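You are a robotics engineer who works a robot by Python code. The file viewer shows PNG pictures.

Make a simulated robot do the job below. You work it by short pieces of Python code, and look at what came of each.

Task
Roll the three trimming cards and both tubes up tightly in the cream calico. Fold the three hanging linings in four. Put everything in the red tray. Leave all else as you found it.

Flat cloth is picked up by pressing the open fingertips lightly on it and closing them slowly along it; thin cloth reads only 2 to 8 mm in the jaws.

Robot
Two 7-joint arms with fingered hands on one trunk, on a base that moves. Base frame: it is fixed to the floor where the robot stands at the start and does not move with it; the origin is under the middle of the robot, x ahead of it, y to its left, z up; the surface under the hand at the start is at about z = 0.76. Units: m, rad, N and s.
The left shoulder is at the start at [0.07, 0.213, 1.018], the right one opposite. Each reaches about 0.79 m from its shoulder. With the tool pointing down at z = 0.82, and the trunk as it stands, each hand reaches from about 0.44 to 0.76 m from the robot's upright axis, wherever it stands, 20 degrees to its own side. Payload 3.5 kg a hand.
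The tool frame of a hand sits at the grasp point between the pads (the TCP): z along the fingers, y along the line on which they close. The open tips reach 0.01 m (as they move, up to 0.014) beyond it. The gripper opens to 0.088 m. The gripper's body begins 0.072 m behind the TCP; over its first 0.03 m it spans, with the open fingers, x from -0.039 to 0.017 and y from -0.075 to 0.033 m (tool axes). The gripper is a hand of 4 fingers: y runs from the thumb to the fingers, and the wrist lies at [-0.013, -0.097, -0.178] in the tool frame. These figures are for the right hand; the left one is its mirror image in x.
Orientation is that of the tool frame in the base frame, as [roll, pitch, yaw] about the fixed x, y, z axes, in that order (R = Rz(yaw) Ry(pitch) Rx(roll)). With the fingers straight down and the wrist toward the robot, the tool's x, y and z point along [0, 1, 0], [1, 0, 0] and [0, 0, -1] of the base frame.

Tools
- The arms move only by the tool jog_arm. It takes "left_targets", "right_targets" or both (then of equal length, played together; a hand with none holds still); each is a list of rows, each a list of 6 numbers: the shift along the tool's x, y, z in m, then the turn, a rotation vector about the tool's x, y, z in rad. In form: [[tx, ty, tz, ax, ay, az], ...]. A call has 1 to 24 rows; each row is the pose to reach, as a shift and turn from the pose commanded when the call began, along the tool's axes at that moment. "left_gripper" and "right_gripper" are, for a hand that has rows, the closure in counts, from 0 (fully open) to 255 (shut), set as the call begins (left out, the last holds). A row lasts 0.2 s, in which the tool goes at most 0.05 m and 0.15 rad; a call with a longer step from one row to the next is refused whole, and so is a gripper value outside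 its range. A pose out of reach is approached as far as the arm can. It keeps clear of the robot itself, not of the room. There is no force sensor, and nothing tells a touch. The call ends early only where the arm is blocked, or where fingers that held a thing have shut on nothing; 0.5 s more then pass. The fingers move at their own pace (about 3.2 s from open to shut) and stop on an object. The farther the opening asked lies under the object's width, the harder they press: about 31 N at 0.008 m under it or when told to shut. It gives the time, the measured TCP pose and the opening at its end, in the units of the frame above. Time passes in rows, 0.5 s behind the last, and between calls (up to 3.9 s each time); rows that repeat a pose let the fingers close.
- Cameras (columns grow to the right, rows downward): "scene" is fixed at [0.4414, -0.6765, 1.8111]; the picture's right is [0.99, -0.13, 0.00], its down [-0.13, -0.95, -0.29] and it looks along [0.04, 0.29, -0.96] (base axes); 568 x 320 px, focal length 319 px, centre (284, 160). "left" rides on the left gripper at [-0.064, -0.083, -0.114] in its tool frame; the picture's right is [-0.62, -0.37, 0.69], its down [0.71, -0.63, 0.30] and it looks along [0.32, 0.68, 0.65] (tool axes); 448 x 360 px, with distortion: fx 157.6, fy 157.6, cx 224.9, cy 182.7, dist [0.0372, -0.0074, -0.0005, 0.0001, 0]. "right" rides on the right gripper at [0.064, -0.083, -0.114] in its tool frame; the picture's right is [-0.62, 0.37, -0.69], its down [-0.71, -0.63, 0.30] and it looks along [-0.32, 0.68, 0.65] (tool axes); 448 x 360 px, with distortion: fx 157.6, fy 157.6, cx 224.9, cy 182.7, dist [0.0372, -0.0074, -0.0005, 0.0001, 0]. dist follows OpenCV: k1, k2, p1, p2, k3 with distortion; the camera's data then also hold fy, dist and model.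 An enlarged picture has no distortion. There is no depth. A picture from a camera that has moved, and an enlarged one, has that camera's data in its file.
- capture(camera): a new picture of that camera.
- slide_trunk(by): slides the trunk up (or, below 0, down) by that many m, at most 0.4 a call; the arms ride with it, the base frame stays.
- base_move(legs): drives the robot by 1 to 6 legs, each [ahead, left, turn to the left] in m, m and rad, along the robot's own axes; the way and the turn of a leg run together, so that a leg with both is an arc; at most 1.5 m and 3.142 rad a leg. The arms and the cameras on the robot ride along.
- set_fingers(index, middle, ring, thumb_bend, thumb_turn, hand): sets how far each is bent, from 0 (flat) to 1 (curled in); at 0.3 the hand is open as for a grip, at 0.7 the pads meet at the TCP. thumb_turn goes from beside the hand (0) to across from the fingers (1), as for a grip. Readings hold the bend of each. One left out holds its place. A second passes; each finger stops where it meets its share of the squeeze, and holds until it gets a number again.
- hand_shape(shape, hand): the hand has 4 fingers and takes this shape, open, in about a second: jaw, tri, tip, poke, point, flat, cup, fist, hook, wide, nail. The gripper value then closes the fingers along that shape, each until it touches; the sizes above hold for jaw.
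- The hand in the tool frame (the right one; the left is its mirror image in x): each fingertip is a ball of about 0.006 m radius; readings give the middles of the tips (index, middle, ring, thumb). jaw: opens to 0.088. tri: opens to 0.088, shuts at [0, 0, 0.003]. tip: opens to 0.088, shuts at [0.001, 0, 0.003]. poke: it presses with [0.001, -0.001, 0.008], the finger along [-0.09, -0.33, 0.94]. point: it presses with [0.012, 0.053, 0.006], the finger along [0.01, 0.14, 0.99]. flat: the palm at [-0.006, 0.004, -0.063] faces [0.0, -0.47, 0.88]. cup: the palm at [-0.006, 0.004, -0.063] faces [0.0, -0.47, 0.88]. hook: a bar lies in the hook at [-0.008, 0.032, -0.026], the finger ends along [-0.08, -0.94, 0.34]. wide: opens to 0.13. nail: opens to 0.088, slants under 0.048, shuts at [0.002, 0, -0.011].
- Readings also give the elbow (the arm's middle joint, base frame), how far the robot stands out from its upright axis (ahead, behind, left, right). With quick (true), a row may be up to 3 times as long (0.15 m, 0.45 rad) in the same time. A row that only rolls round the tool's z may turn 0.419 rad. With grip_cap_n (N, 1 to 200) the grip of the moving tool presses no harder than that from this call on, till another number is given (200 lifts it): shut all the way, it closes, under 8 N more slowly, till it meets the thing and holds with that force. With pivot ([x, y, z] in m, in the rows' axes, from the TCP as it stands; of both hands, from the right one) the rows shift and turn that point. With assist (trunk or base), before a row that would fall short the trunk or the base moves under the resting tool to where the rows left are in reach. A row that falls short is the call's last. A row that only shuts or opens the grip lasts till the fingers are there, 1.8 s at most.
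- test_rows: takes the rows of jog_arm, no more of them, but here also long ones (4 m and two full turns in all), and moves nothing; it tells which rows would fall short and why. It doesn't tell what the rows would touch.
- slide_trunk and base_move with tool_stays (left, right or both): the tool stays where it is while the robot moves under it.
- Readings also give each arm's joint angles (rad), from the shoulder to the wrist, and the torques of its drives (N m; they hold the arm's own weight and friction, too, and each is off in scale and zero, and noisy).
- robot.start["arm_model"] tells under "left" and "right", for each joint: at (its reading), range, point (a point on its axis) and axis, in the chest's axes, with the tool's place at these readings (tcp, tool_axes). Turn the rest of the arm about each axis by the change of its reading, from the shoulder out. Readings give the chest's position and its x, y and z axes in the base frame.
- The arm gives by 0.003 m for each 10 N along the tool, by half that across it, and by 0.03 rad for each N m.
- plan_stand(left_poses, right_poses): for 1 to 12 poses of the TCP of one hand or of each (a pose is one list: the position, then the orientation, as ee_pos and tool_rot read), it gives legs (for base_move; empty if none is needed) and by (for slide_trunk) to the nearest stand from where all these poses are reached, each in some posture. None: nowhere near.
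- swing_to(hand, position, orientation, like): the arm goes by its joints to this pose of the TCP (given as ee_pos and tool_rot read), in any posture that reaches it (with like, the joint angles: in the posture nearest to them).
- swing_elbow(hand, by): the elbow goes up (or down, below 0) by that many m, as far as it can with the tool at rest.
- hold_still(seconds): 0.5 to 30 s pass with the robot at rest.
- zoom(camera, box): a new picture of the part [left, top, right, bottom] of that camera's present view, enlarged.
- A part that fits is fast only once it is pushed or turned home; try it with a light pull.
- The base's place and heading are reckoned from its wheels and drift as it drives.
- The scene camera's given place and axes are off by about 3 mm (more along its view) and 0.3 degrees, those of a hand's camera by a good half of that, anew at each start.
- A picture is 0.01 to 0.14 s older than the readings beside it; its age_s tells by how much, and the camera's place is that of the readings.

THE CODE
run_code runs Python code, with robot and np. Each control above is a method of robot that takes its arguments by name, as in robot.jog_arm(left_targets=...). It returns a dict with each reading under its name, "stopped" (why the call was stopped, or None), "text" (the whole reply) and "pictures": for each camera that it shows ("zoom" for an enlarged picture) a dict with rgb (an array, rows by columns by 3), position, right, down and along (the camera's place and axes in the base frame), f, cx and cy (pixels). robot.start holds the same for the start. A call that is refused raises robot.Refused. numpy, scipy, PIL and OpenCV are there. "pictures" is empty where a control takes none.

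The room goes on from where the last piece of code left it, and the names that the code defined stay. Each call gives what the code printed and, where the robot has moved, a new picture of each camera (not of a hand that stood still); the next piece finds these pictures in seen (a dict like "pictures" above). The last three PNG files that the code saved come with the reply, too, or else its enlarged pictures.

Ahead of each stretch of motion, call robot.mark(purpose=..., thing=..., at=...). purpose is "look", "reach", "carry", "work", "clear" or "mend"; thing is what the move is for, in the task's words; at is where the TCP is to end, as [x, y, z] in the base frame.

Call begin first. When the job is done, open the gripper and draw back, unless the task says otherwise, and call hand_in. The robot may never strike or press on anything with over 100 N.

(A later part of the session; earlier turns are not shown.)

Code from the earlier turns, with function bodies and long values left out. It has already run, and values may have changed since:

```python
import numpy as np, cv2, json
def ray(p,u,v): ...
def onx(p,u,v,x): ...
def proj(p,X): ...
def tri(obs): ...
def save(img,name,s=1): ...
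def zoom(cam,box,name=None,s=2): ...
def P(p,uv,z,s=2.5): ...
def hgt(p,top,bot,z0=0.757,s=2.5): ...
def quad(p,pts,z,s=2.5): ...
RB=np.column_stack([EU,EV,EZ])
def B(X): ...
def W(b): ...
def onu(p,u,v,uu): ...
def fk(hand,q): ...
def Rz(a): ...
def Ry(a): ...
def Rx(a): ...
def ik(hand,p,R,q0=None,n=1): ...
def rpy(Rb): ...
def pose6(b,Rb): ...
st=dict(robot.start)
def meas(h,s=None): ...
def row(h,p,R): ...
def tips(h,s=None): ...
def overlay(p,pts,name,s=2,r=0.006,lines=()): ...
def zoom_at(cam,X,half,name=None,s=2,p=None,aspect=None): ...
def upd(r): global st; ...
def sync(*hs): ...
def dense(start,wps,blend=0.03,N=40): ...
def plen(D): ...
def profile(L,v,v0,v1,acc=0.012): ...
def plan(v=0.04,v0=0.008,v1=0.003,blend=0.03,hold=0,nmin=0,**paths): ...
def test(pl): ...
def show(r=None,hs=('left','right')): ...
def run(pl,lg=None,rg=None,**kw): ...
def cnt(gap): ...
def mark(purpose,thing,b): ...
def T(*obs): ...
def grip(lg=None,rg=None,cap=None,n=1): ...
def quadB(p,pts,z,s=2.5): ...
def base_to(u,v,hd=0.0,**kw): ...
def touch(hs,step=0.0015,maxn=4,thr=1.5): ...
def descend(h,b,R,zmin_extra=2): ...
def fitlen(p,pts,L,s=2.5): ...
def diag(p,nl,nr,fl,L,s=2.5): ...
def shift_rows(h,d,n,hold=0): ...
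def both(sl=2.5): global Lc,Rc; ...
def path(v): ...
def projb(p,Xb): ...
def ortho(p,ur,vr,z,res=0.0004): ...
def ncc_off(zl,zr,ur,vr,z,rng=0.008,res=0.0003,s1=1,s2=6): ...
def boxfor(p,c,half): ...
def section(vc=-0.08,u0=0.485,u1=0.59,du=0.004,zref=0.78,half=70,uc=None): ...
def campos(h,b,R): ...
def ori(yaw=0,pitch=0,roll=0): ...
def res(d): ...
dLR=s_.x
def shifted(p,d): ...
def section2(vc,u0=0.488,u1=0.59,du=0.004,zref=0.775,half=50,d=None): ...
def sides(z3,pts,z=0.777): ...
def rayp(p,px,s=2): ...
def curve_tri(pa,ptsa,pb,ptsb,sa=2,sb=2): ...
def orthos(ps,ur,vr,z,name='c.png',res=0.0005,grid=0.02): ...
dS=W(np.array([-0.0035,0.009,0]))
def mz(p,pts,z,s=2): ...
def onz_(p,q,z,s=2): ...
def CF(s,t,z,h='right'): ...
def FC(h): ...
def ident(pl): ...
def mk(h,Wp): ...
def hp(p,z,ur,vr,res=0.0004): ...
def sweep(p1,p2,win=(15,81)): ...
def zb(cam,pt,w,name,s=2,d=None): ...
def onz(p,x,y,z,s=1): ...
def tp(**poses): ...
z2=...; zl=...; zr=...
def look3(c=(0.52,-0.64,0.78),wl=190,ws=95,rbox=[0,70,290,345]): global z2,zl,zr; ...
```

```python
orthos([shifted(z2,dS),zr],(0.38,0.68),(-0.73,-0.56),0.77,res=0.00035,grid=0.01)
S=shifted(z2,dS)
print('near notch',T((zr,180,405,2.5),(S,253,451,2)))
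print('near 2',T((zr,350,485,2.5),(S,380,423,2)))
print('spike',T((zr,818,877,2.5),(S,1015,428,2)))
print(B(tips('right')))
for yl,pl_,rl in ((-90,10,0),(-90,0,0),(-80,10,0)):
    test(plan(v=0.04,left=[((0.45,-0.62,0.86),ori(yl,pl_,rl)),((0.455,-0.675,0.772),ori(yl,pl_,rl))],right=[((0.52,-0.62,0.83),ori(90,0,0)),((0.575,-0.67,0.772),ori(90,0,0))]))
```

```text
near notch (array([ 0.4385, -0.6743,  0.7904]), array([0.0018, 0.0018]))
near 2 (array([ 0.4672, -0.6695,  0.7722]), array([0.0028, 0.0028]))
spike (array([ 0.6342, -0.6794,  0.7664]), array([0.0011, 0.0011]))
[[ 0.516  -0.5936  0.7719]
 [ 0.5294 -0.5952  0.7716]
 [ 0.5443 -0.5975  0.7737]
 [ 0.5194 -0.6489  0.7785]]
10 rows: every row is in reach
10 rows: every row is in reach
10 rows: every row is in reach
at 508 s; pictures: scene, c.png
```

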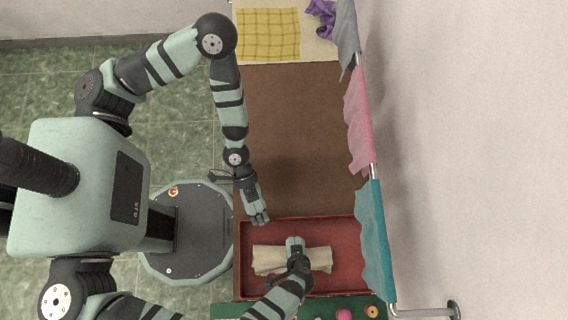

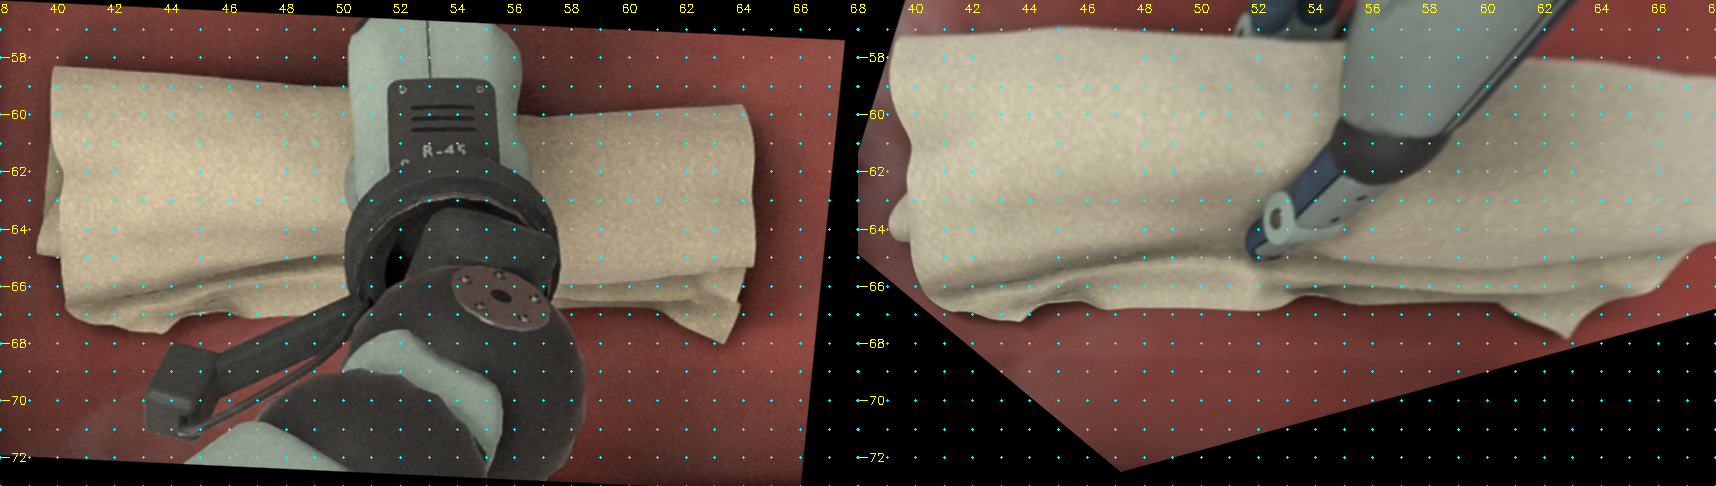

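```python
run({'right':shift_rows('right',(0,0,0.0),1,hold=3)},rg=cnt(0.066))
print(st['right_fingertips'])
mark('mend','calico roll: pinch its outer end',(0.497,-0.666,0.80))
pl=plan(v=0.03,v0=0.008,v1=0.004,blend=0.02,right=[((0.52,-0.612,0.83),ori(90,-3,0)),((0.58,-0.735,0.89),ori(90,15,0))],
        left=[((0.43,-0.53,0.885),ori(-75,12,0)),((0.47,-0.62,0.86),ori(-88,5,0)),((0.495,-0.667,0.812),ori(-90,3,0))])
r=test(pl)
if 'every row' in r['text']:
    run(pl,lg=cnt(0.024))
    print(B(tips('left')))
    both()
    zl=zoom('left',[160,110,400,345],'a.png',2.5); zr=zb('right',(0.51,-0.65,0.78),200,'b.png',2.5); z2=zb('scene',(0.52,-0.64,0.78),95,'c.png',2)
```

```text
right B [ 0.52   -0.6061  0.7762] err mm [-0.  -0.1 -0.3] rot [ 0.1 -0.  -0. ] gap 0.0666 q [ 1.76  0.45  0.56  1.5   0.12 -0.44 -1.89]
t 513.0 chest [-0.003, -0.4699, 1.1638] stopped None
[[0.005, 0.0392, 0.0029], [-0.0094, 0.0386, 0.0029], [-0.0231, 0.039, 0.0008], [-0.0001, -0.0388, 0.0026]]
10 rows: every row is in reach
right B [ 0.5803 -0.7352  0.8895] err mm [ 0.3 -0.2 -0.5] rot [-0.  -0.1 -0.1] gap 0.0666 q [ 1.76  0.75  0.64  1.07 -0.09 -1.17 -1.93]
left B [ 0.4957 -0.6669  0.8109] err mm [ 0.7  0.1 -1.1] rot [ 0.3  0.2 -0.2] gap 0.0257 q [ 1.68 -0.34  0.6   1.07 -0.09 -0.37 -1.2 ]
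t 516.2 chest [-0.003, -0.4718, 1.1643] stopped None
[[ 0.4909 -0.6849  0.8085]
 [ 0.5044 -0.6846  0.8086]
 [ 0.519  -0.6854  0.8119]
 [ 0.4954 -0.648   0.8079]]
at 516 s; pictures: scene, right, left, a.png, b.png, c.png
```

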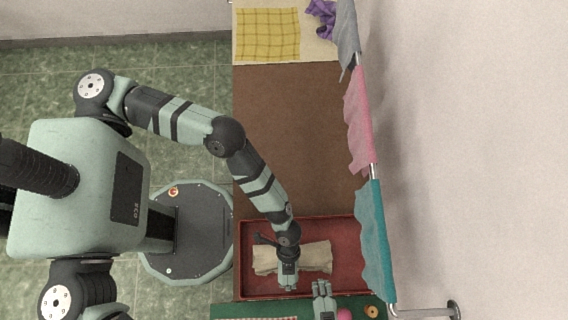

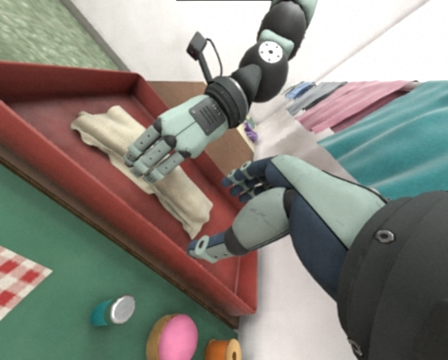

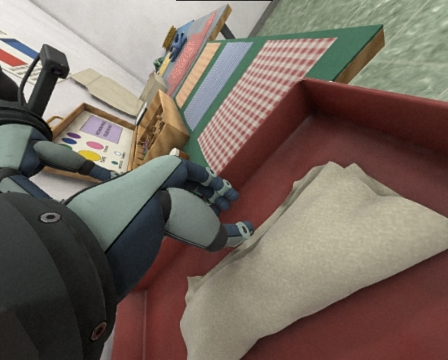

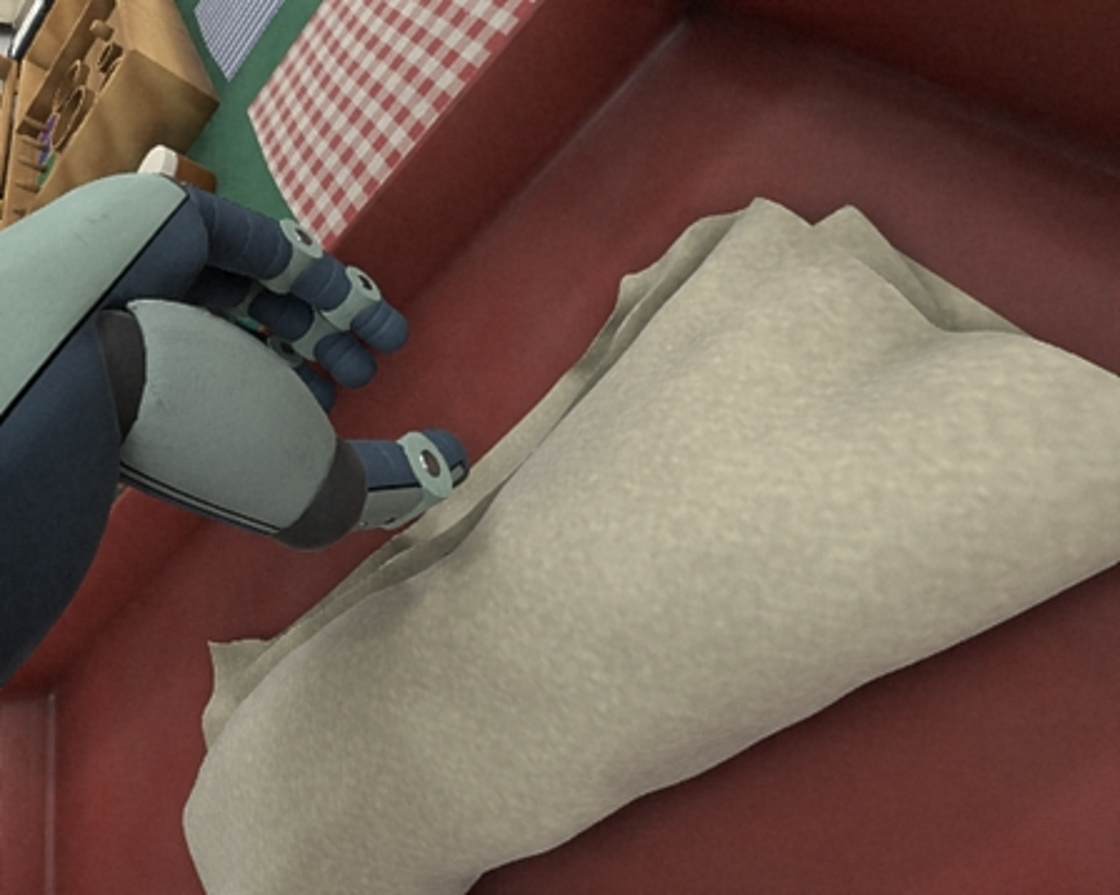

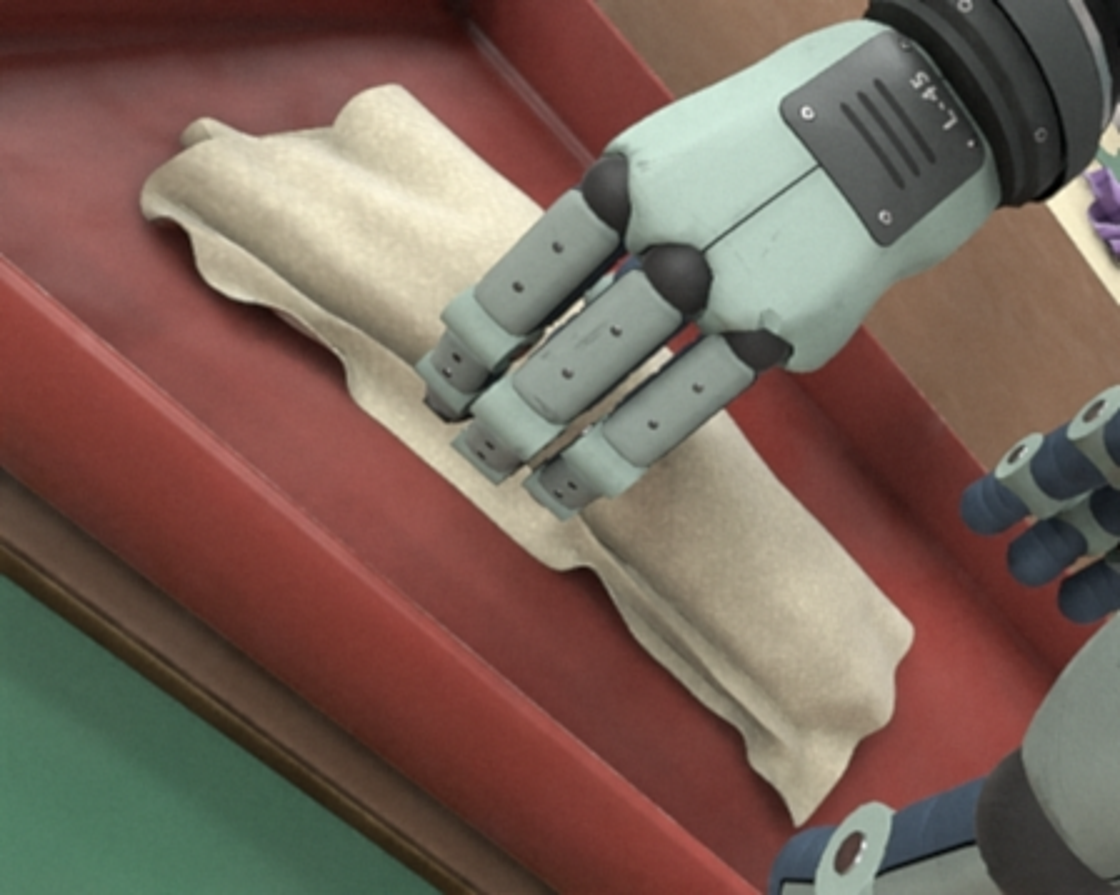

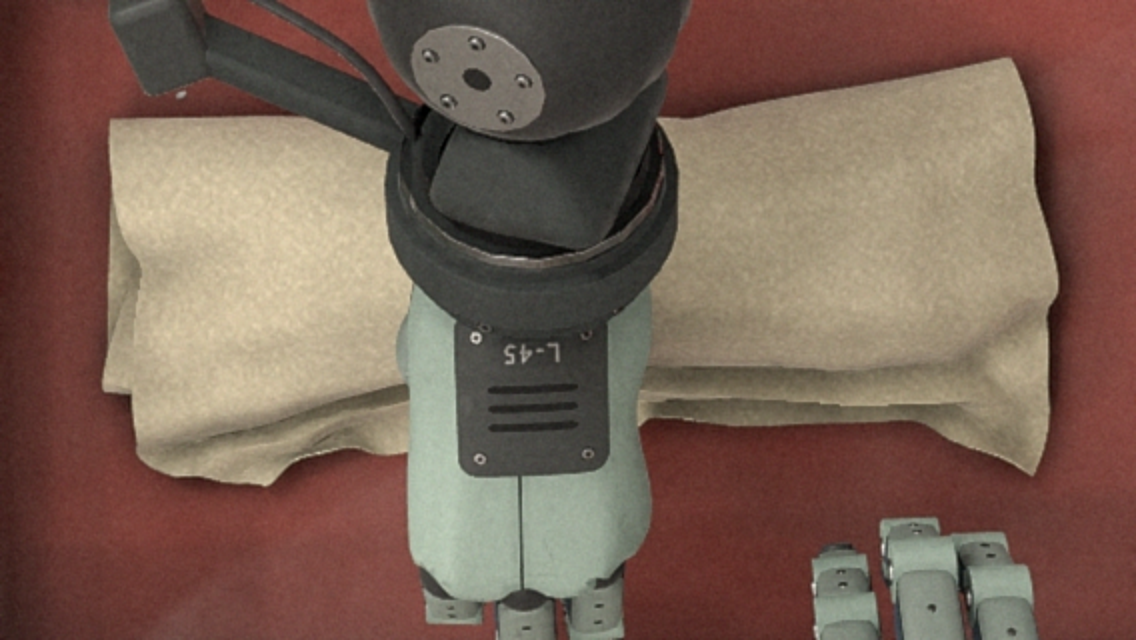

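```python
orthos([shifted(z2,dS),shifted(zl,dLR),zr],(0.42,0.60),(-0.71,-0.60),0.772,res=0.0003,grid=0.01)
zq=zb('right',(0.50,-0.675,0.80),70,'a.png',2.5)
print([np.round(np.array(projb(zq,B(t)+dLR))*2.5) for t in tips('left')])
zs4=zb('scene',(0.50,-0.69,0.81),45,'b.png',2)
print([np.round(np.array(projb(zs4,B(t)+dLR-dS))*2) for t in tips('left')])
```

```text
[array([436., 388.]), array([579., 514.]), array([739., 634.]), array([746., 250.])]
[array([509., 347.]), array([622., 338.]), array([746., 342.]), array([532.,  18.])]
at 516 s; pictures: c.png, a.png, b.png
```

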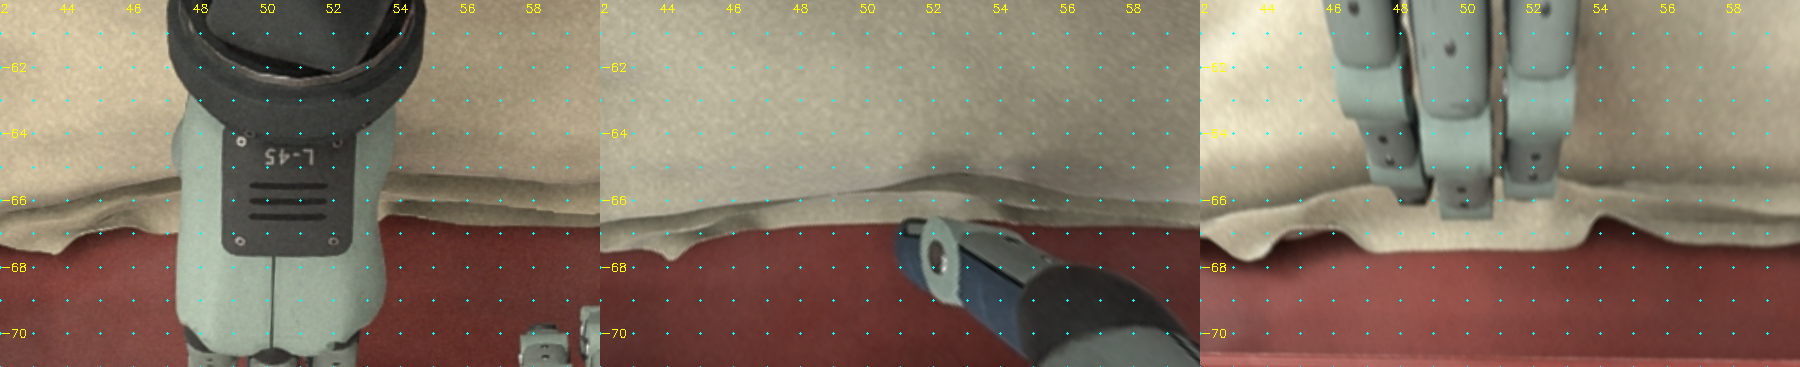

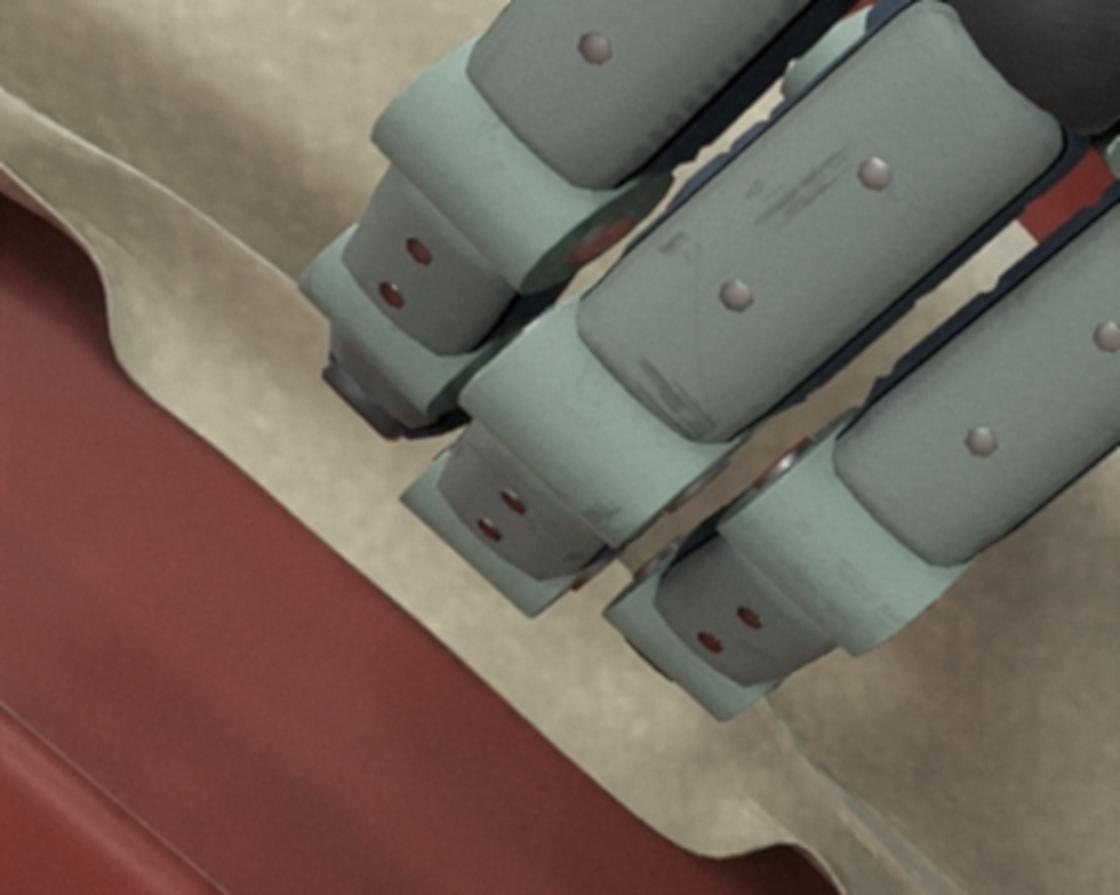

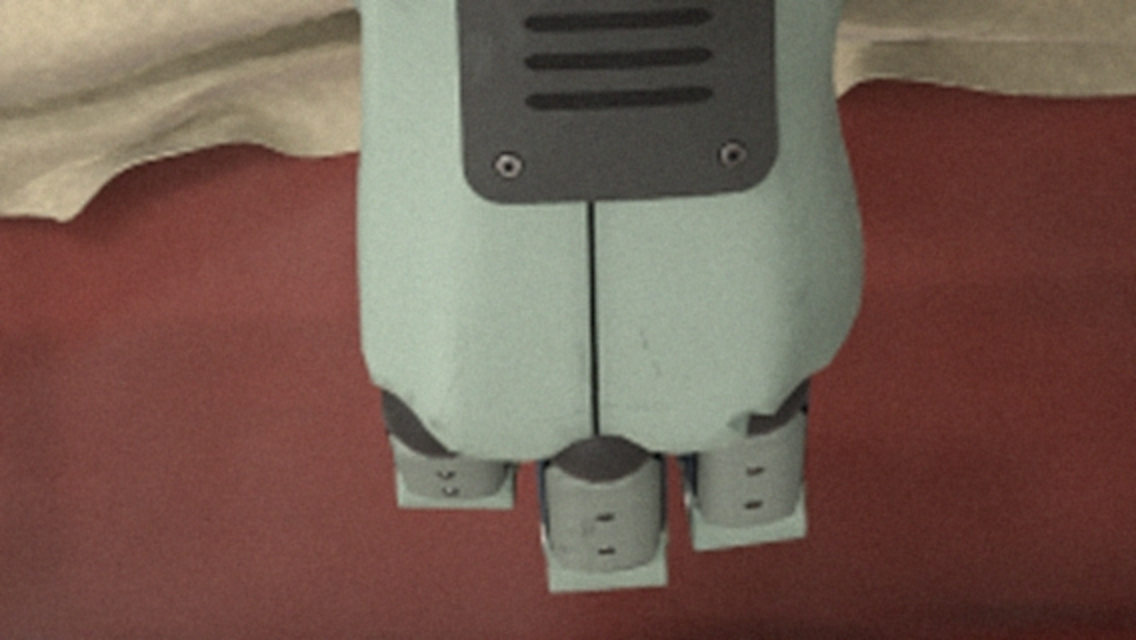

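```python
run(plan(v=0.012,v0=0.006,v1=0.002,blend=0.004,left=[((0.497,-0.665,0.785),ori(-90,1,0)),((0.497,-0.6615,0.7735),ori(-90,0,0))]))
touch(['left'],step=0.0015,maxn=4)
zl=zoom('left',[200,170,290,250],'a.png',2.5); zq=zb('right',(0.50,-0.67,0.775),80,'b.png',2.5)
```

```text
left B [ 0.4983 -0.6617  0.7729] err mm [ 1.3 -0.2 -0.6] rot [ 0.   0.3 -0.2] gap 0.0257 q [ 1.56 -0.37  0.59  0.94 -0.02 -0.41 -1.26]
t 517.5 chest [-0.0033, -0.4717, 1.1616] stopped None
left z 0.7719 lag 0.5 dtau [-0.9 -0.6 -0.2 -0.7  0.2 -0.2 -0.1] [[-0.0047, 0.0179, 0.0033], [0.0088, 0.0175, 0.0031], [0.0234, 0.0185, -0.0002], [0.0003, -0.0192, 0.0027]]
left z 0.7712 lag 1.3 dtau [-2.1 -0.3 -1.  -0.2  0.4 -0.1 -0.1] [[-0.0047, 0.0179, 0.0033], [0.0088, 0.0175, 0.0031], [0.0234, 0.0185, -0.0002], [-0.0006, -0.018, 0.0008]]
at 519 s; pictures: scene, left, a.png, b.png
```

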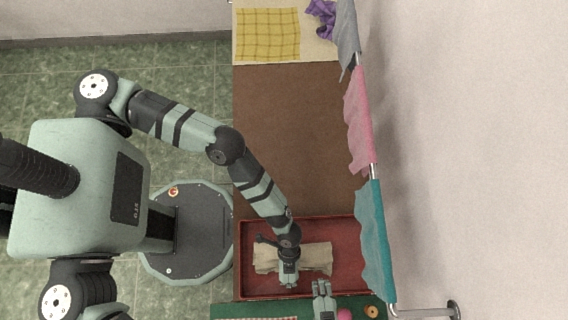

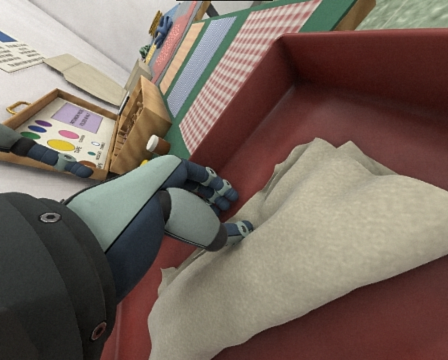

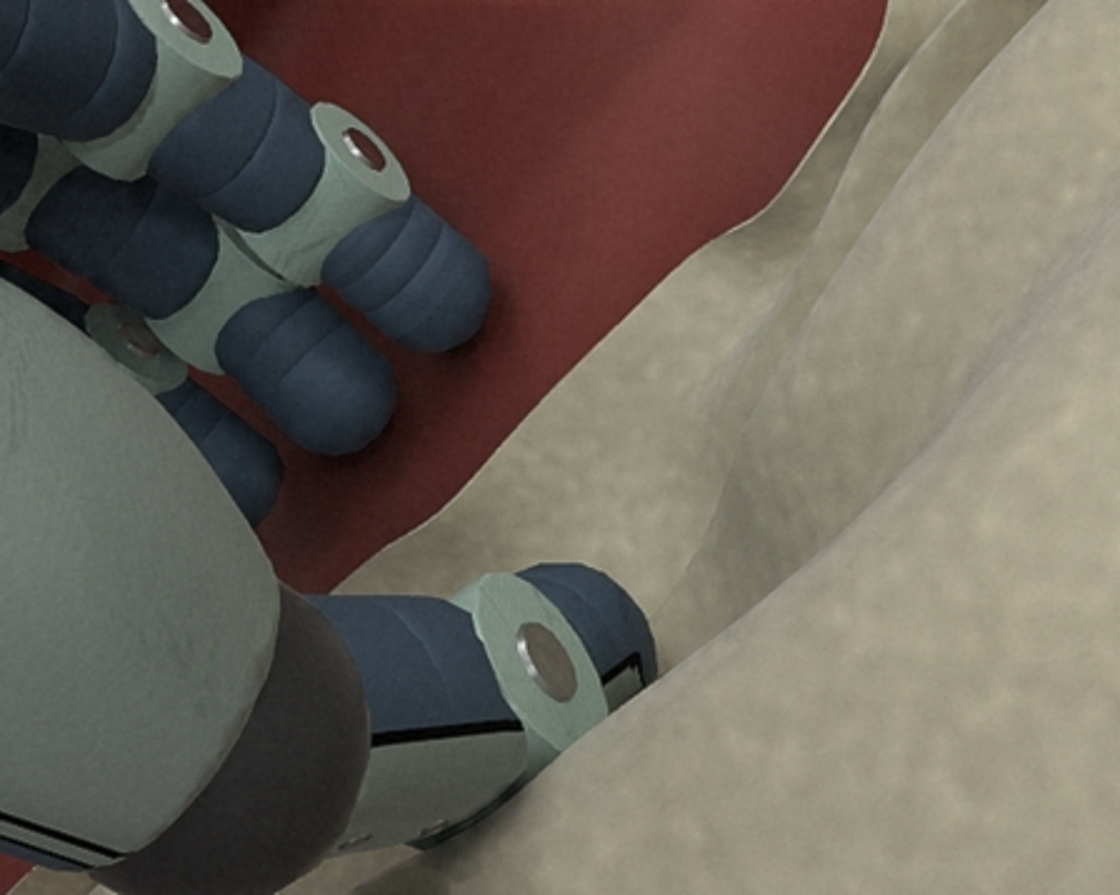

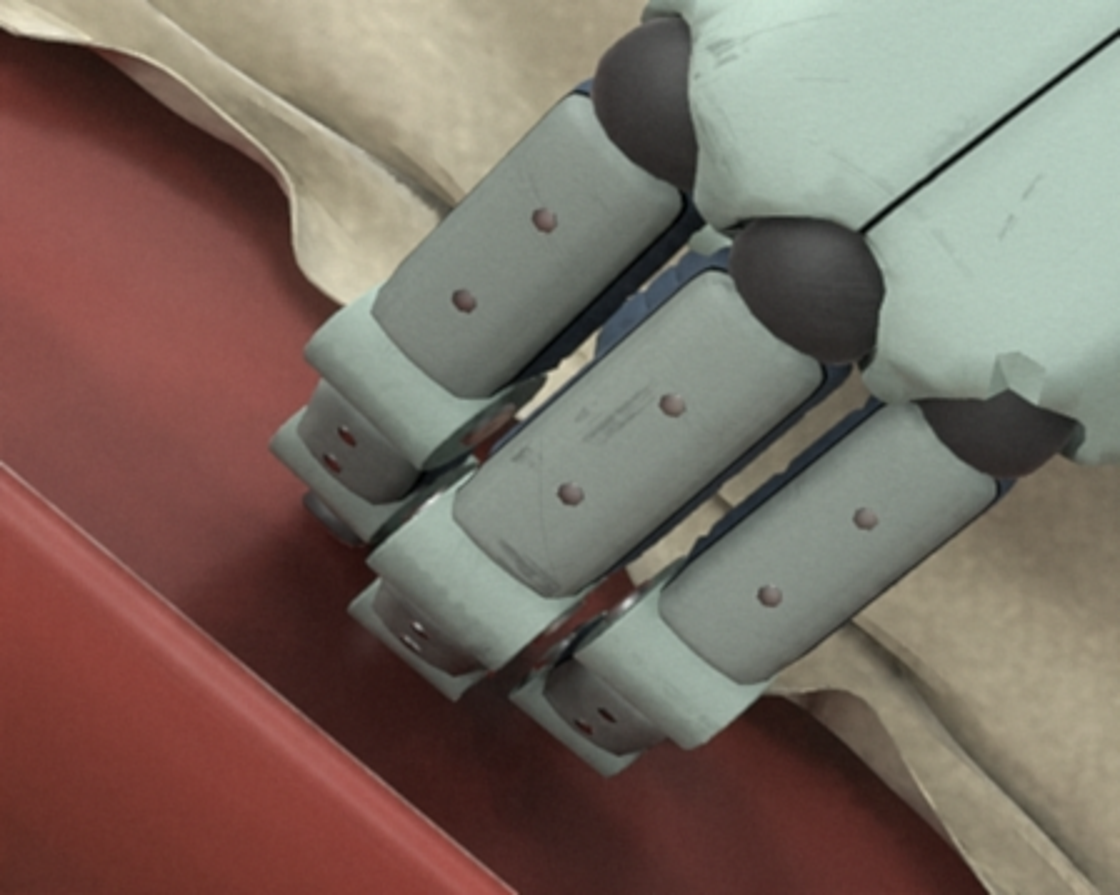

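```python
grip(lg=255,cap=7,n=6)
zl=zoom('left',[200,170,290,250],'a.png',2.5); zq=zb('right',(0.50,-0.67,0.775),140,'b.png',2.5)
```

```text
left B [ 0.4982 -0.6618  0.7713] err mm [ 1.2 -0.3  0.8] rot [-0.1  0.2 -0.3] gap 0.0 q [ 1.56 -0.37  0.59  0.93 -0.02 -0.41 -1.27]
t 521.4 chest [-0.0037, -0.4714, 1.1617] stopped None
  tips [[-0.0044, -0.0021, 0.0021], [0.0101, -0.0012, 0.0036], [0.0231, -0.0025, -0.0001], [0.0019, -0.0059, 0.0018]] [0.72, 0.72, 0.72, 0.7, 1.0]
at 521 s; pictures: scene, left, a.png, b.png
```

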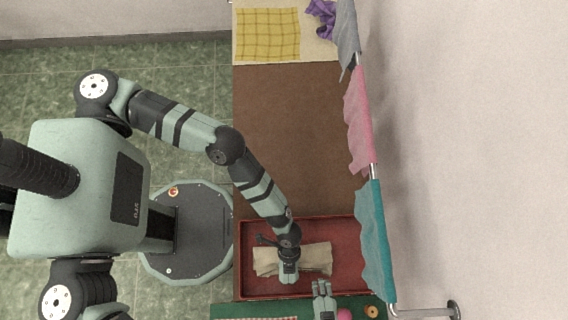

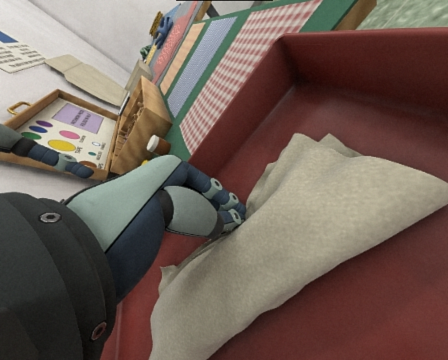

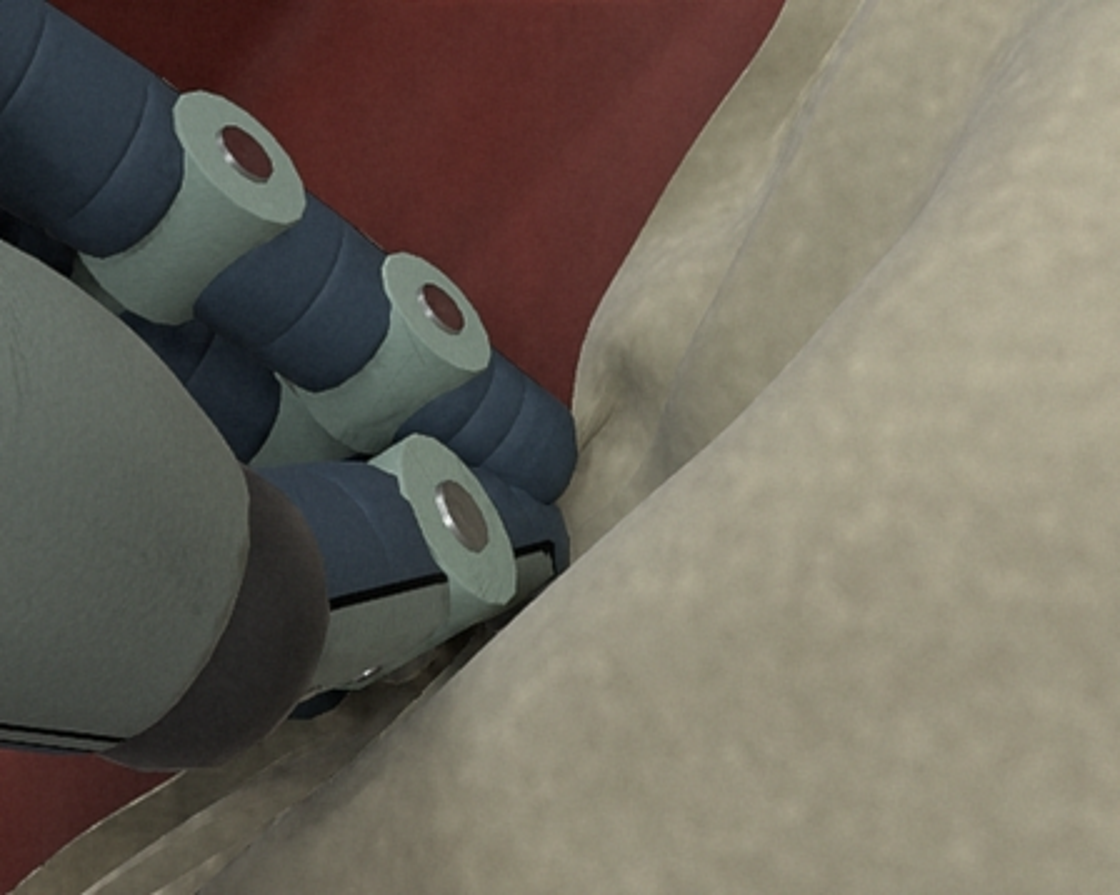

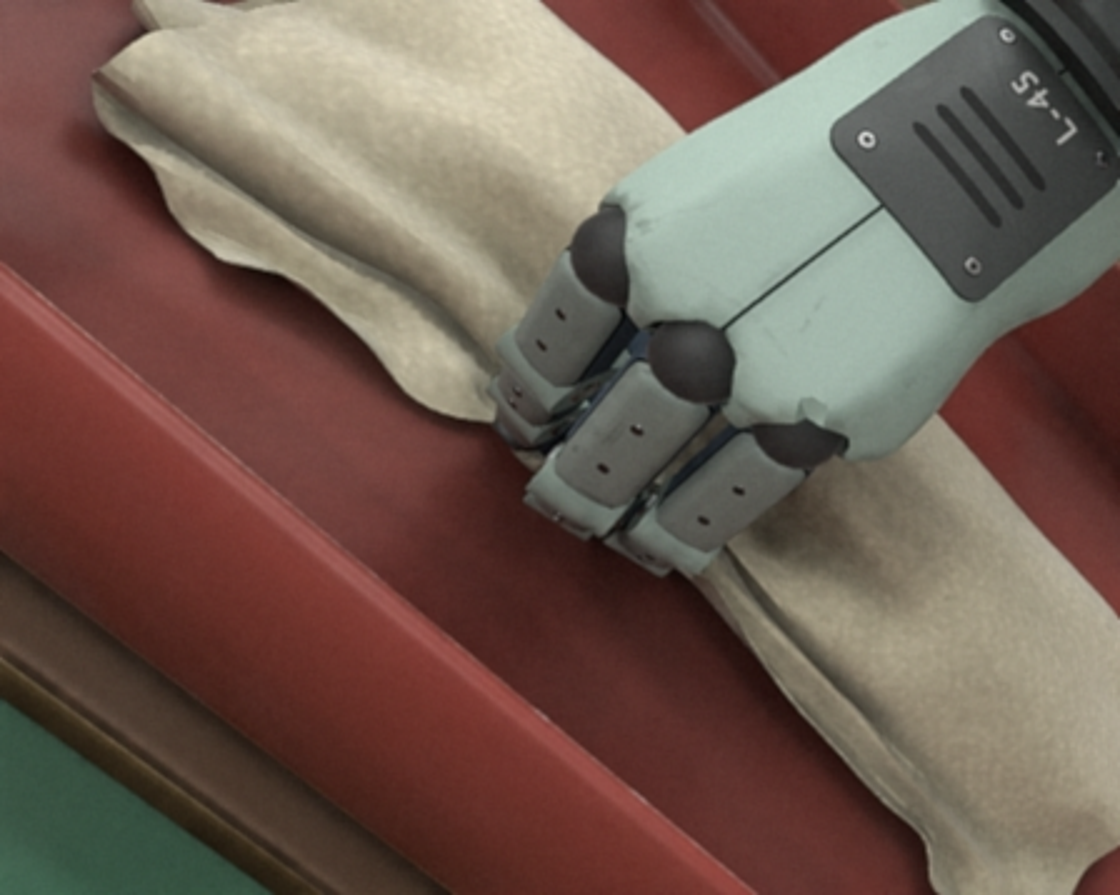

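```python
run(plan(v=0.008,v0=0.004,v1=0.003,left=[((0.497,-0.691,0.7705),ori(-90,15,0))]))
print(st['left_fingertips'],st['left_joint torques'])
both()
zl=zoom('left',[160,110,400,345],'a.png',2.5); zr=zb('right',(0.51,-0.66,0.78),200,'b.png',2.5); z2=zb('scene',(0.52,-0.655,0.78),95,'c.png',2)
```

```text
left B [ 0.4983 -0.6906  0.7719] err mm [1.3 0.4 1.4] rot [ 0.3 -0.  -0. ] gap 0.0 q [ 1.42 -0.3   0.64  0.88 -0.23 -0.35 -1.35]
t 523.9 chest [-0.0038, -0.471, 1.1617] stopped None
[[-0.0044, -0.0021, 0.0021], [0.01, -0.002, 0.0037], [0.0236, -0.0018, 0.0009], [0.0029, -0.004, 0.0016]] [11.01, -1.14, 2.02, -1.91, -0.26, 0.05, -0.06]
at 524 s; pictures: scene, left, a.png, b.png, c.png
```

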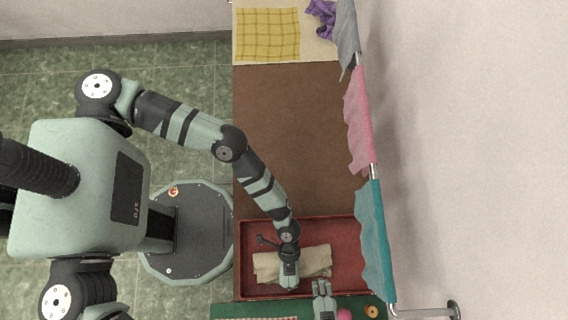

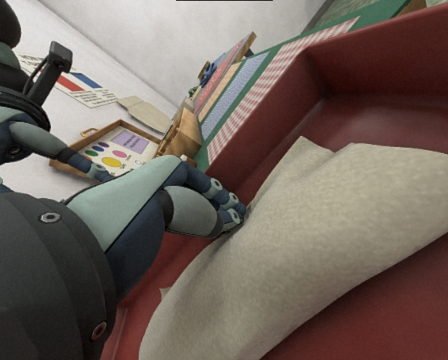

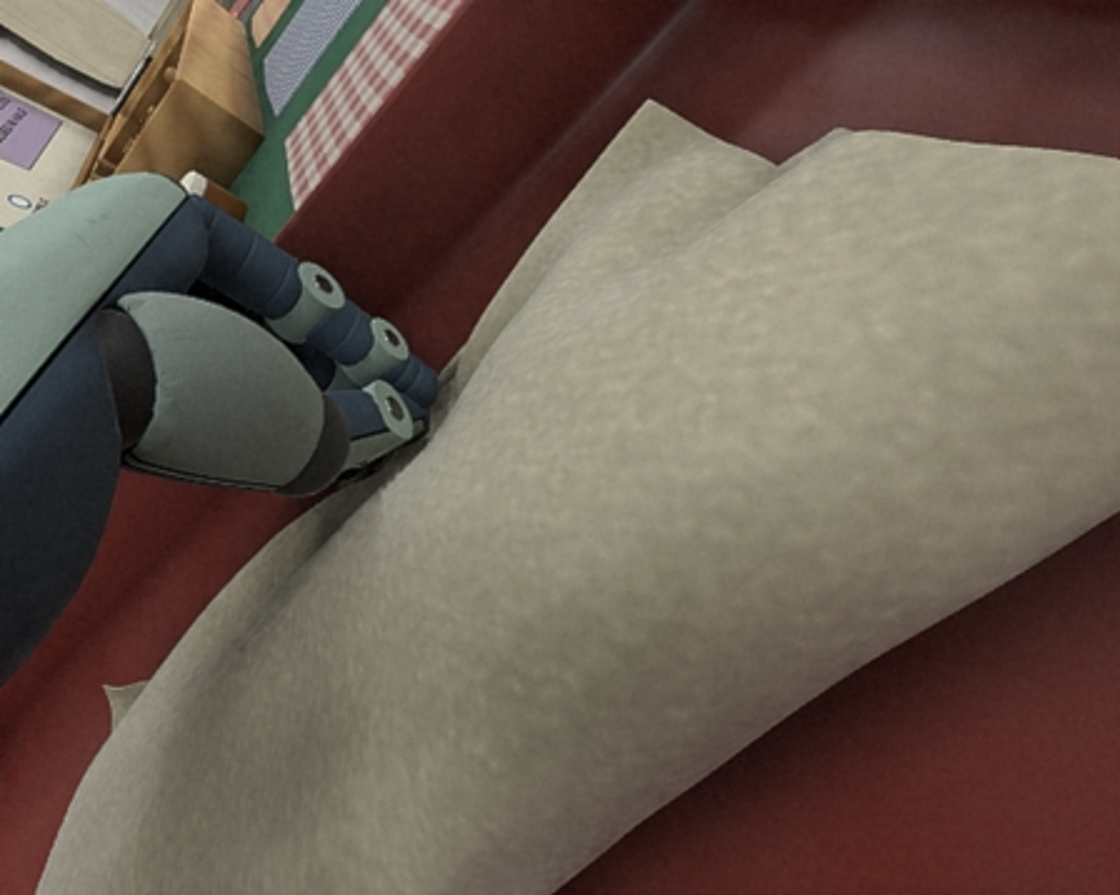

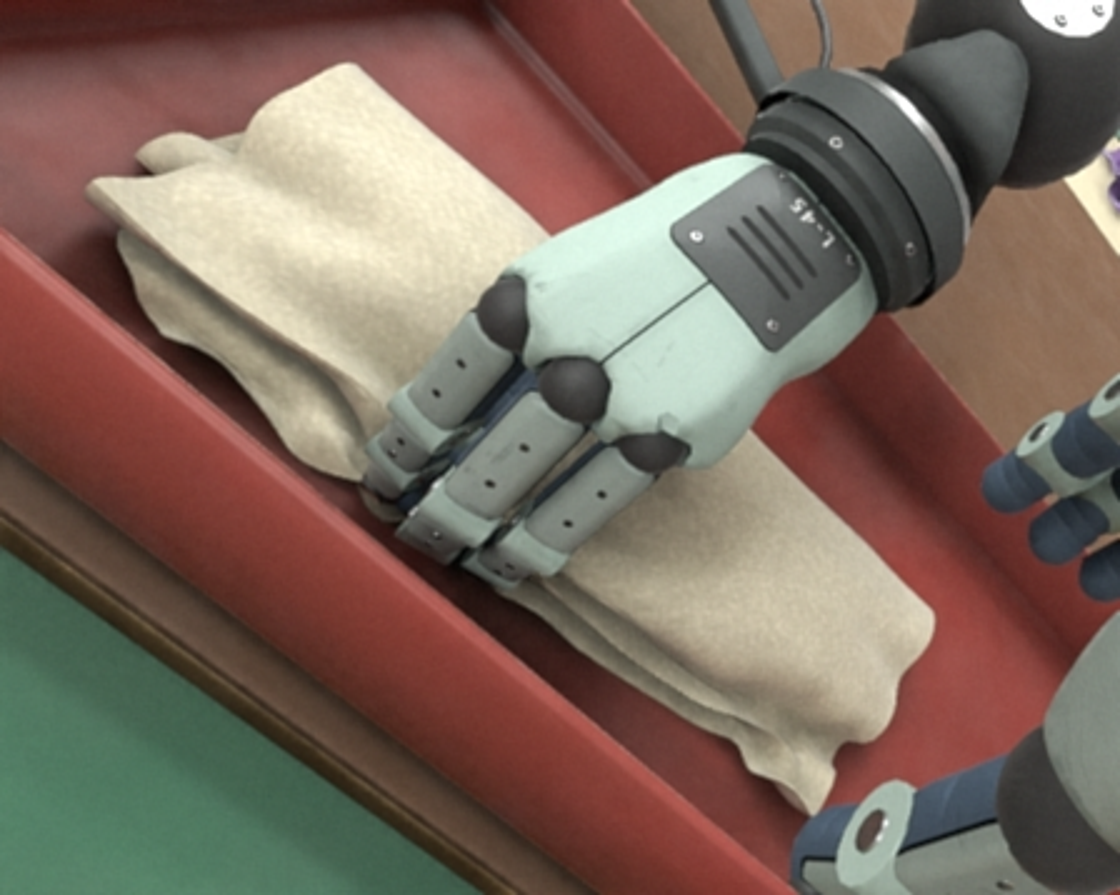

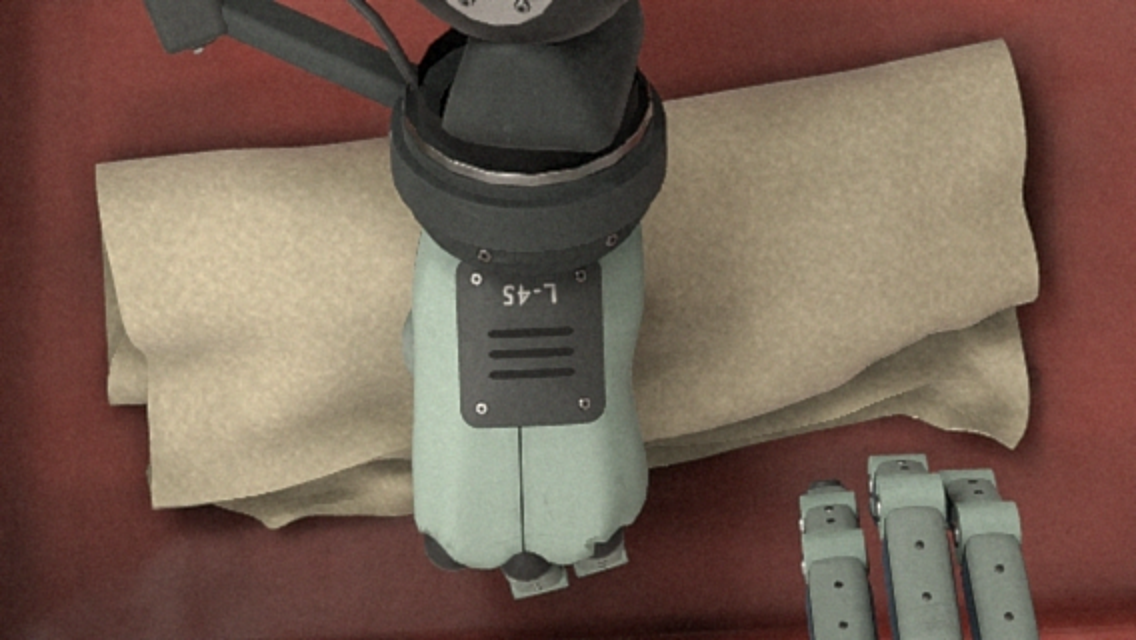

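```python
S=shifted(z2,dS)
print('near fold',T((zr,85,190,2.5),(S,153,507,2)),T((zr,85,190,2.5),(shifted(zl,dLR),652,100,2.5)))
print('notch',T((zr,160,335,2.5),(S,275,527,2)))
print('inner near',T((zr,137,155,2.5),(S,108,403,2)))
print('spike',T((zr,815,812,2.5),(S,1015,448,2)))
print('far fold',T((zr,865,742,2.5),(S,1038,298,2)))
orthos([S,zr],(0.38,0.68),(-0.73,-0.56),0.772,res=0.00035,grid=0.01)
print(B(tips('left'))+dLR)
```

```text
near fold (array([ 0.4123, -0.6933,  0.7794]), array([0.0018, 0.0018])) (array([ 0.4142, -0.6941,  0.7816]), array([0.0008, 0.0008]))
notch (array([ 0.4417, -0.7008,  0.77  ]), array([0.0006, 0.0006]))
inner near (array([ 0.4007, -0.668 ,  0.7671]), array([0.0024, 0.0024]))
spike (array([ 0.6319, -0.6906,  0.7791]), array([0.0004, 0.0004]))
far fold (array([ 0.6418, -0.6546,  0.7745]), array([0.0003, 0.0003]))
[[ 0.4951 -0.6949  0.7735]
 [ 0.5095 -0.6954  0.7719]
 [ 0.5231 -0.6949  0.7747]
 [ 0.5024 -0.6929  0.7735]]
at 524 s; pictures: c.png
```

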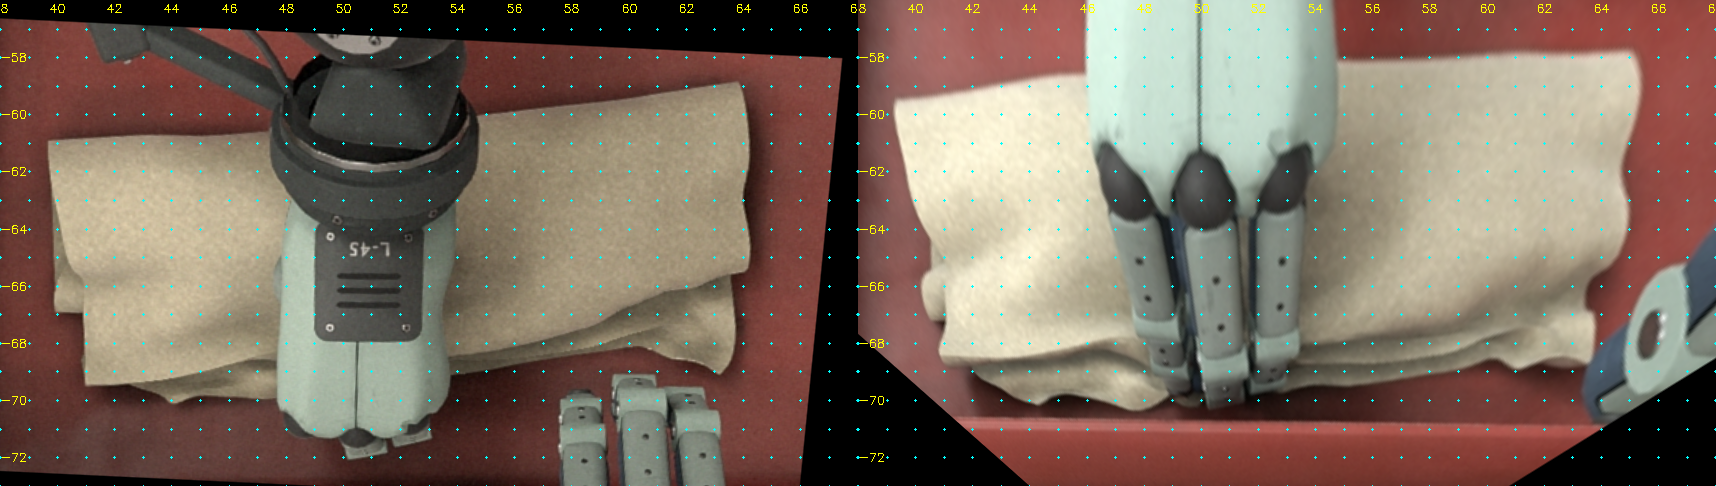

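```python
run(plan(v=0.012,v0=0.008,v1=0.004,blend=0.004,left=[((0.497,-0.690,0.790),ori(-90,14,0)),((0.500,-0.680,0.797),ori(-90,10,0))],hold=2),lg=cnt(0.024))
print(st['left_fingertips'])
run(plan(v=0.010,v0=0.006,v1=0.002,left=[((0.500,-0.6775,0.776),ori(-90,7,0))]))
touch(['left'],step=0.0015,maxn=4)
both()
zl=zoom('left',[190,160,300,260],'a.png',2.5); zq=zb('right',(0.50,-0.68,0.775),120,'b.png',2.5)
```

```text
left B [ 0.501  -0.6797  0.796 ] err mm [ 1.   0.3 -1. ] rot [-0. -0.  0.] gap 0.024 q [ 1.56 -0.3   0.64  1.   -0.16 -0.34 -1.29]
t 525.1 chest [-0.003, -0.4717, 1.1618] stopped None
[[-0.0046, 0.0175, 0.0033], [0.0093, 0.018, 0.0023], [0.0231, 0.0183, 0.0016], [-0.0003, -0.0192, 0.0021]]
left B [ 0.5012 -0.6774  0.7751] err mm [ 1.2  0.1 -0.9] rot [ 0.2 -0.  -0.1] gap 0.024 q [ 1.51 -0.34  0.61  0.92 -0.13 -0.38 -1.28]
t 526.3 chest [-0.0031, -0.4718, 1.1618] stopped None
left z 0.7744 lag 0.8 dtau [ 0.1 -0.7 -0.6  0.5  0.2  0.1 -0. ] [[-0.0046, 0.0175, 0.0033], [0.0093, 0.018, 0.0023], [0.0231, 0.0183, 0.0016], [-0.0003, -0.018, 0.0018]]
at 527 s; pictures: scene, left, a.png, b.png
```

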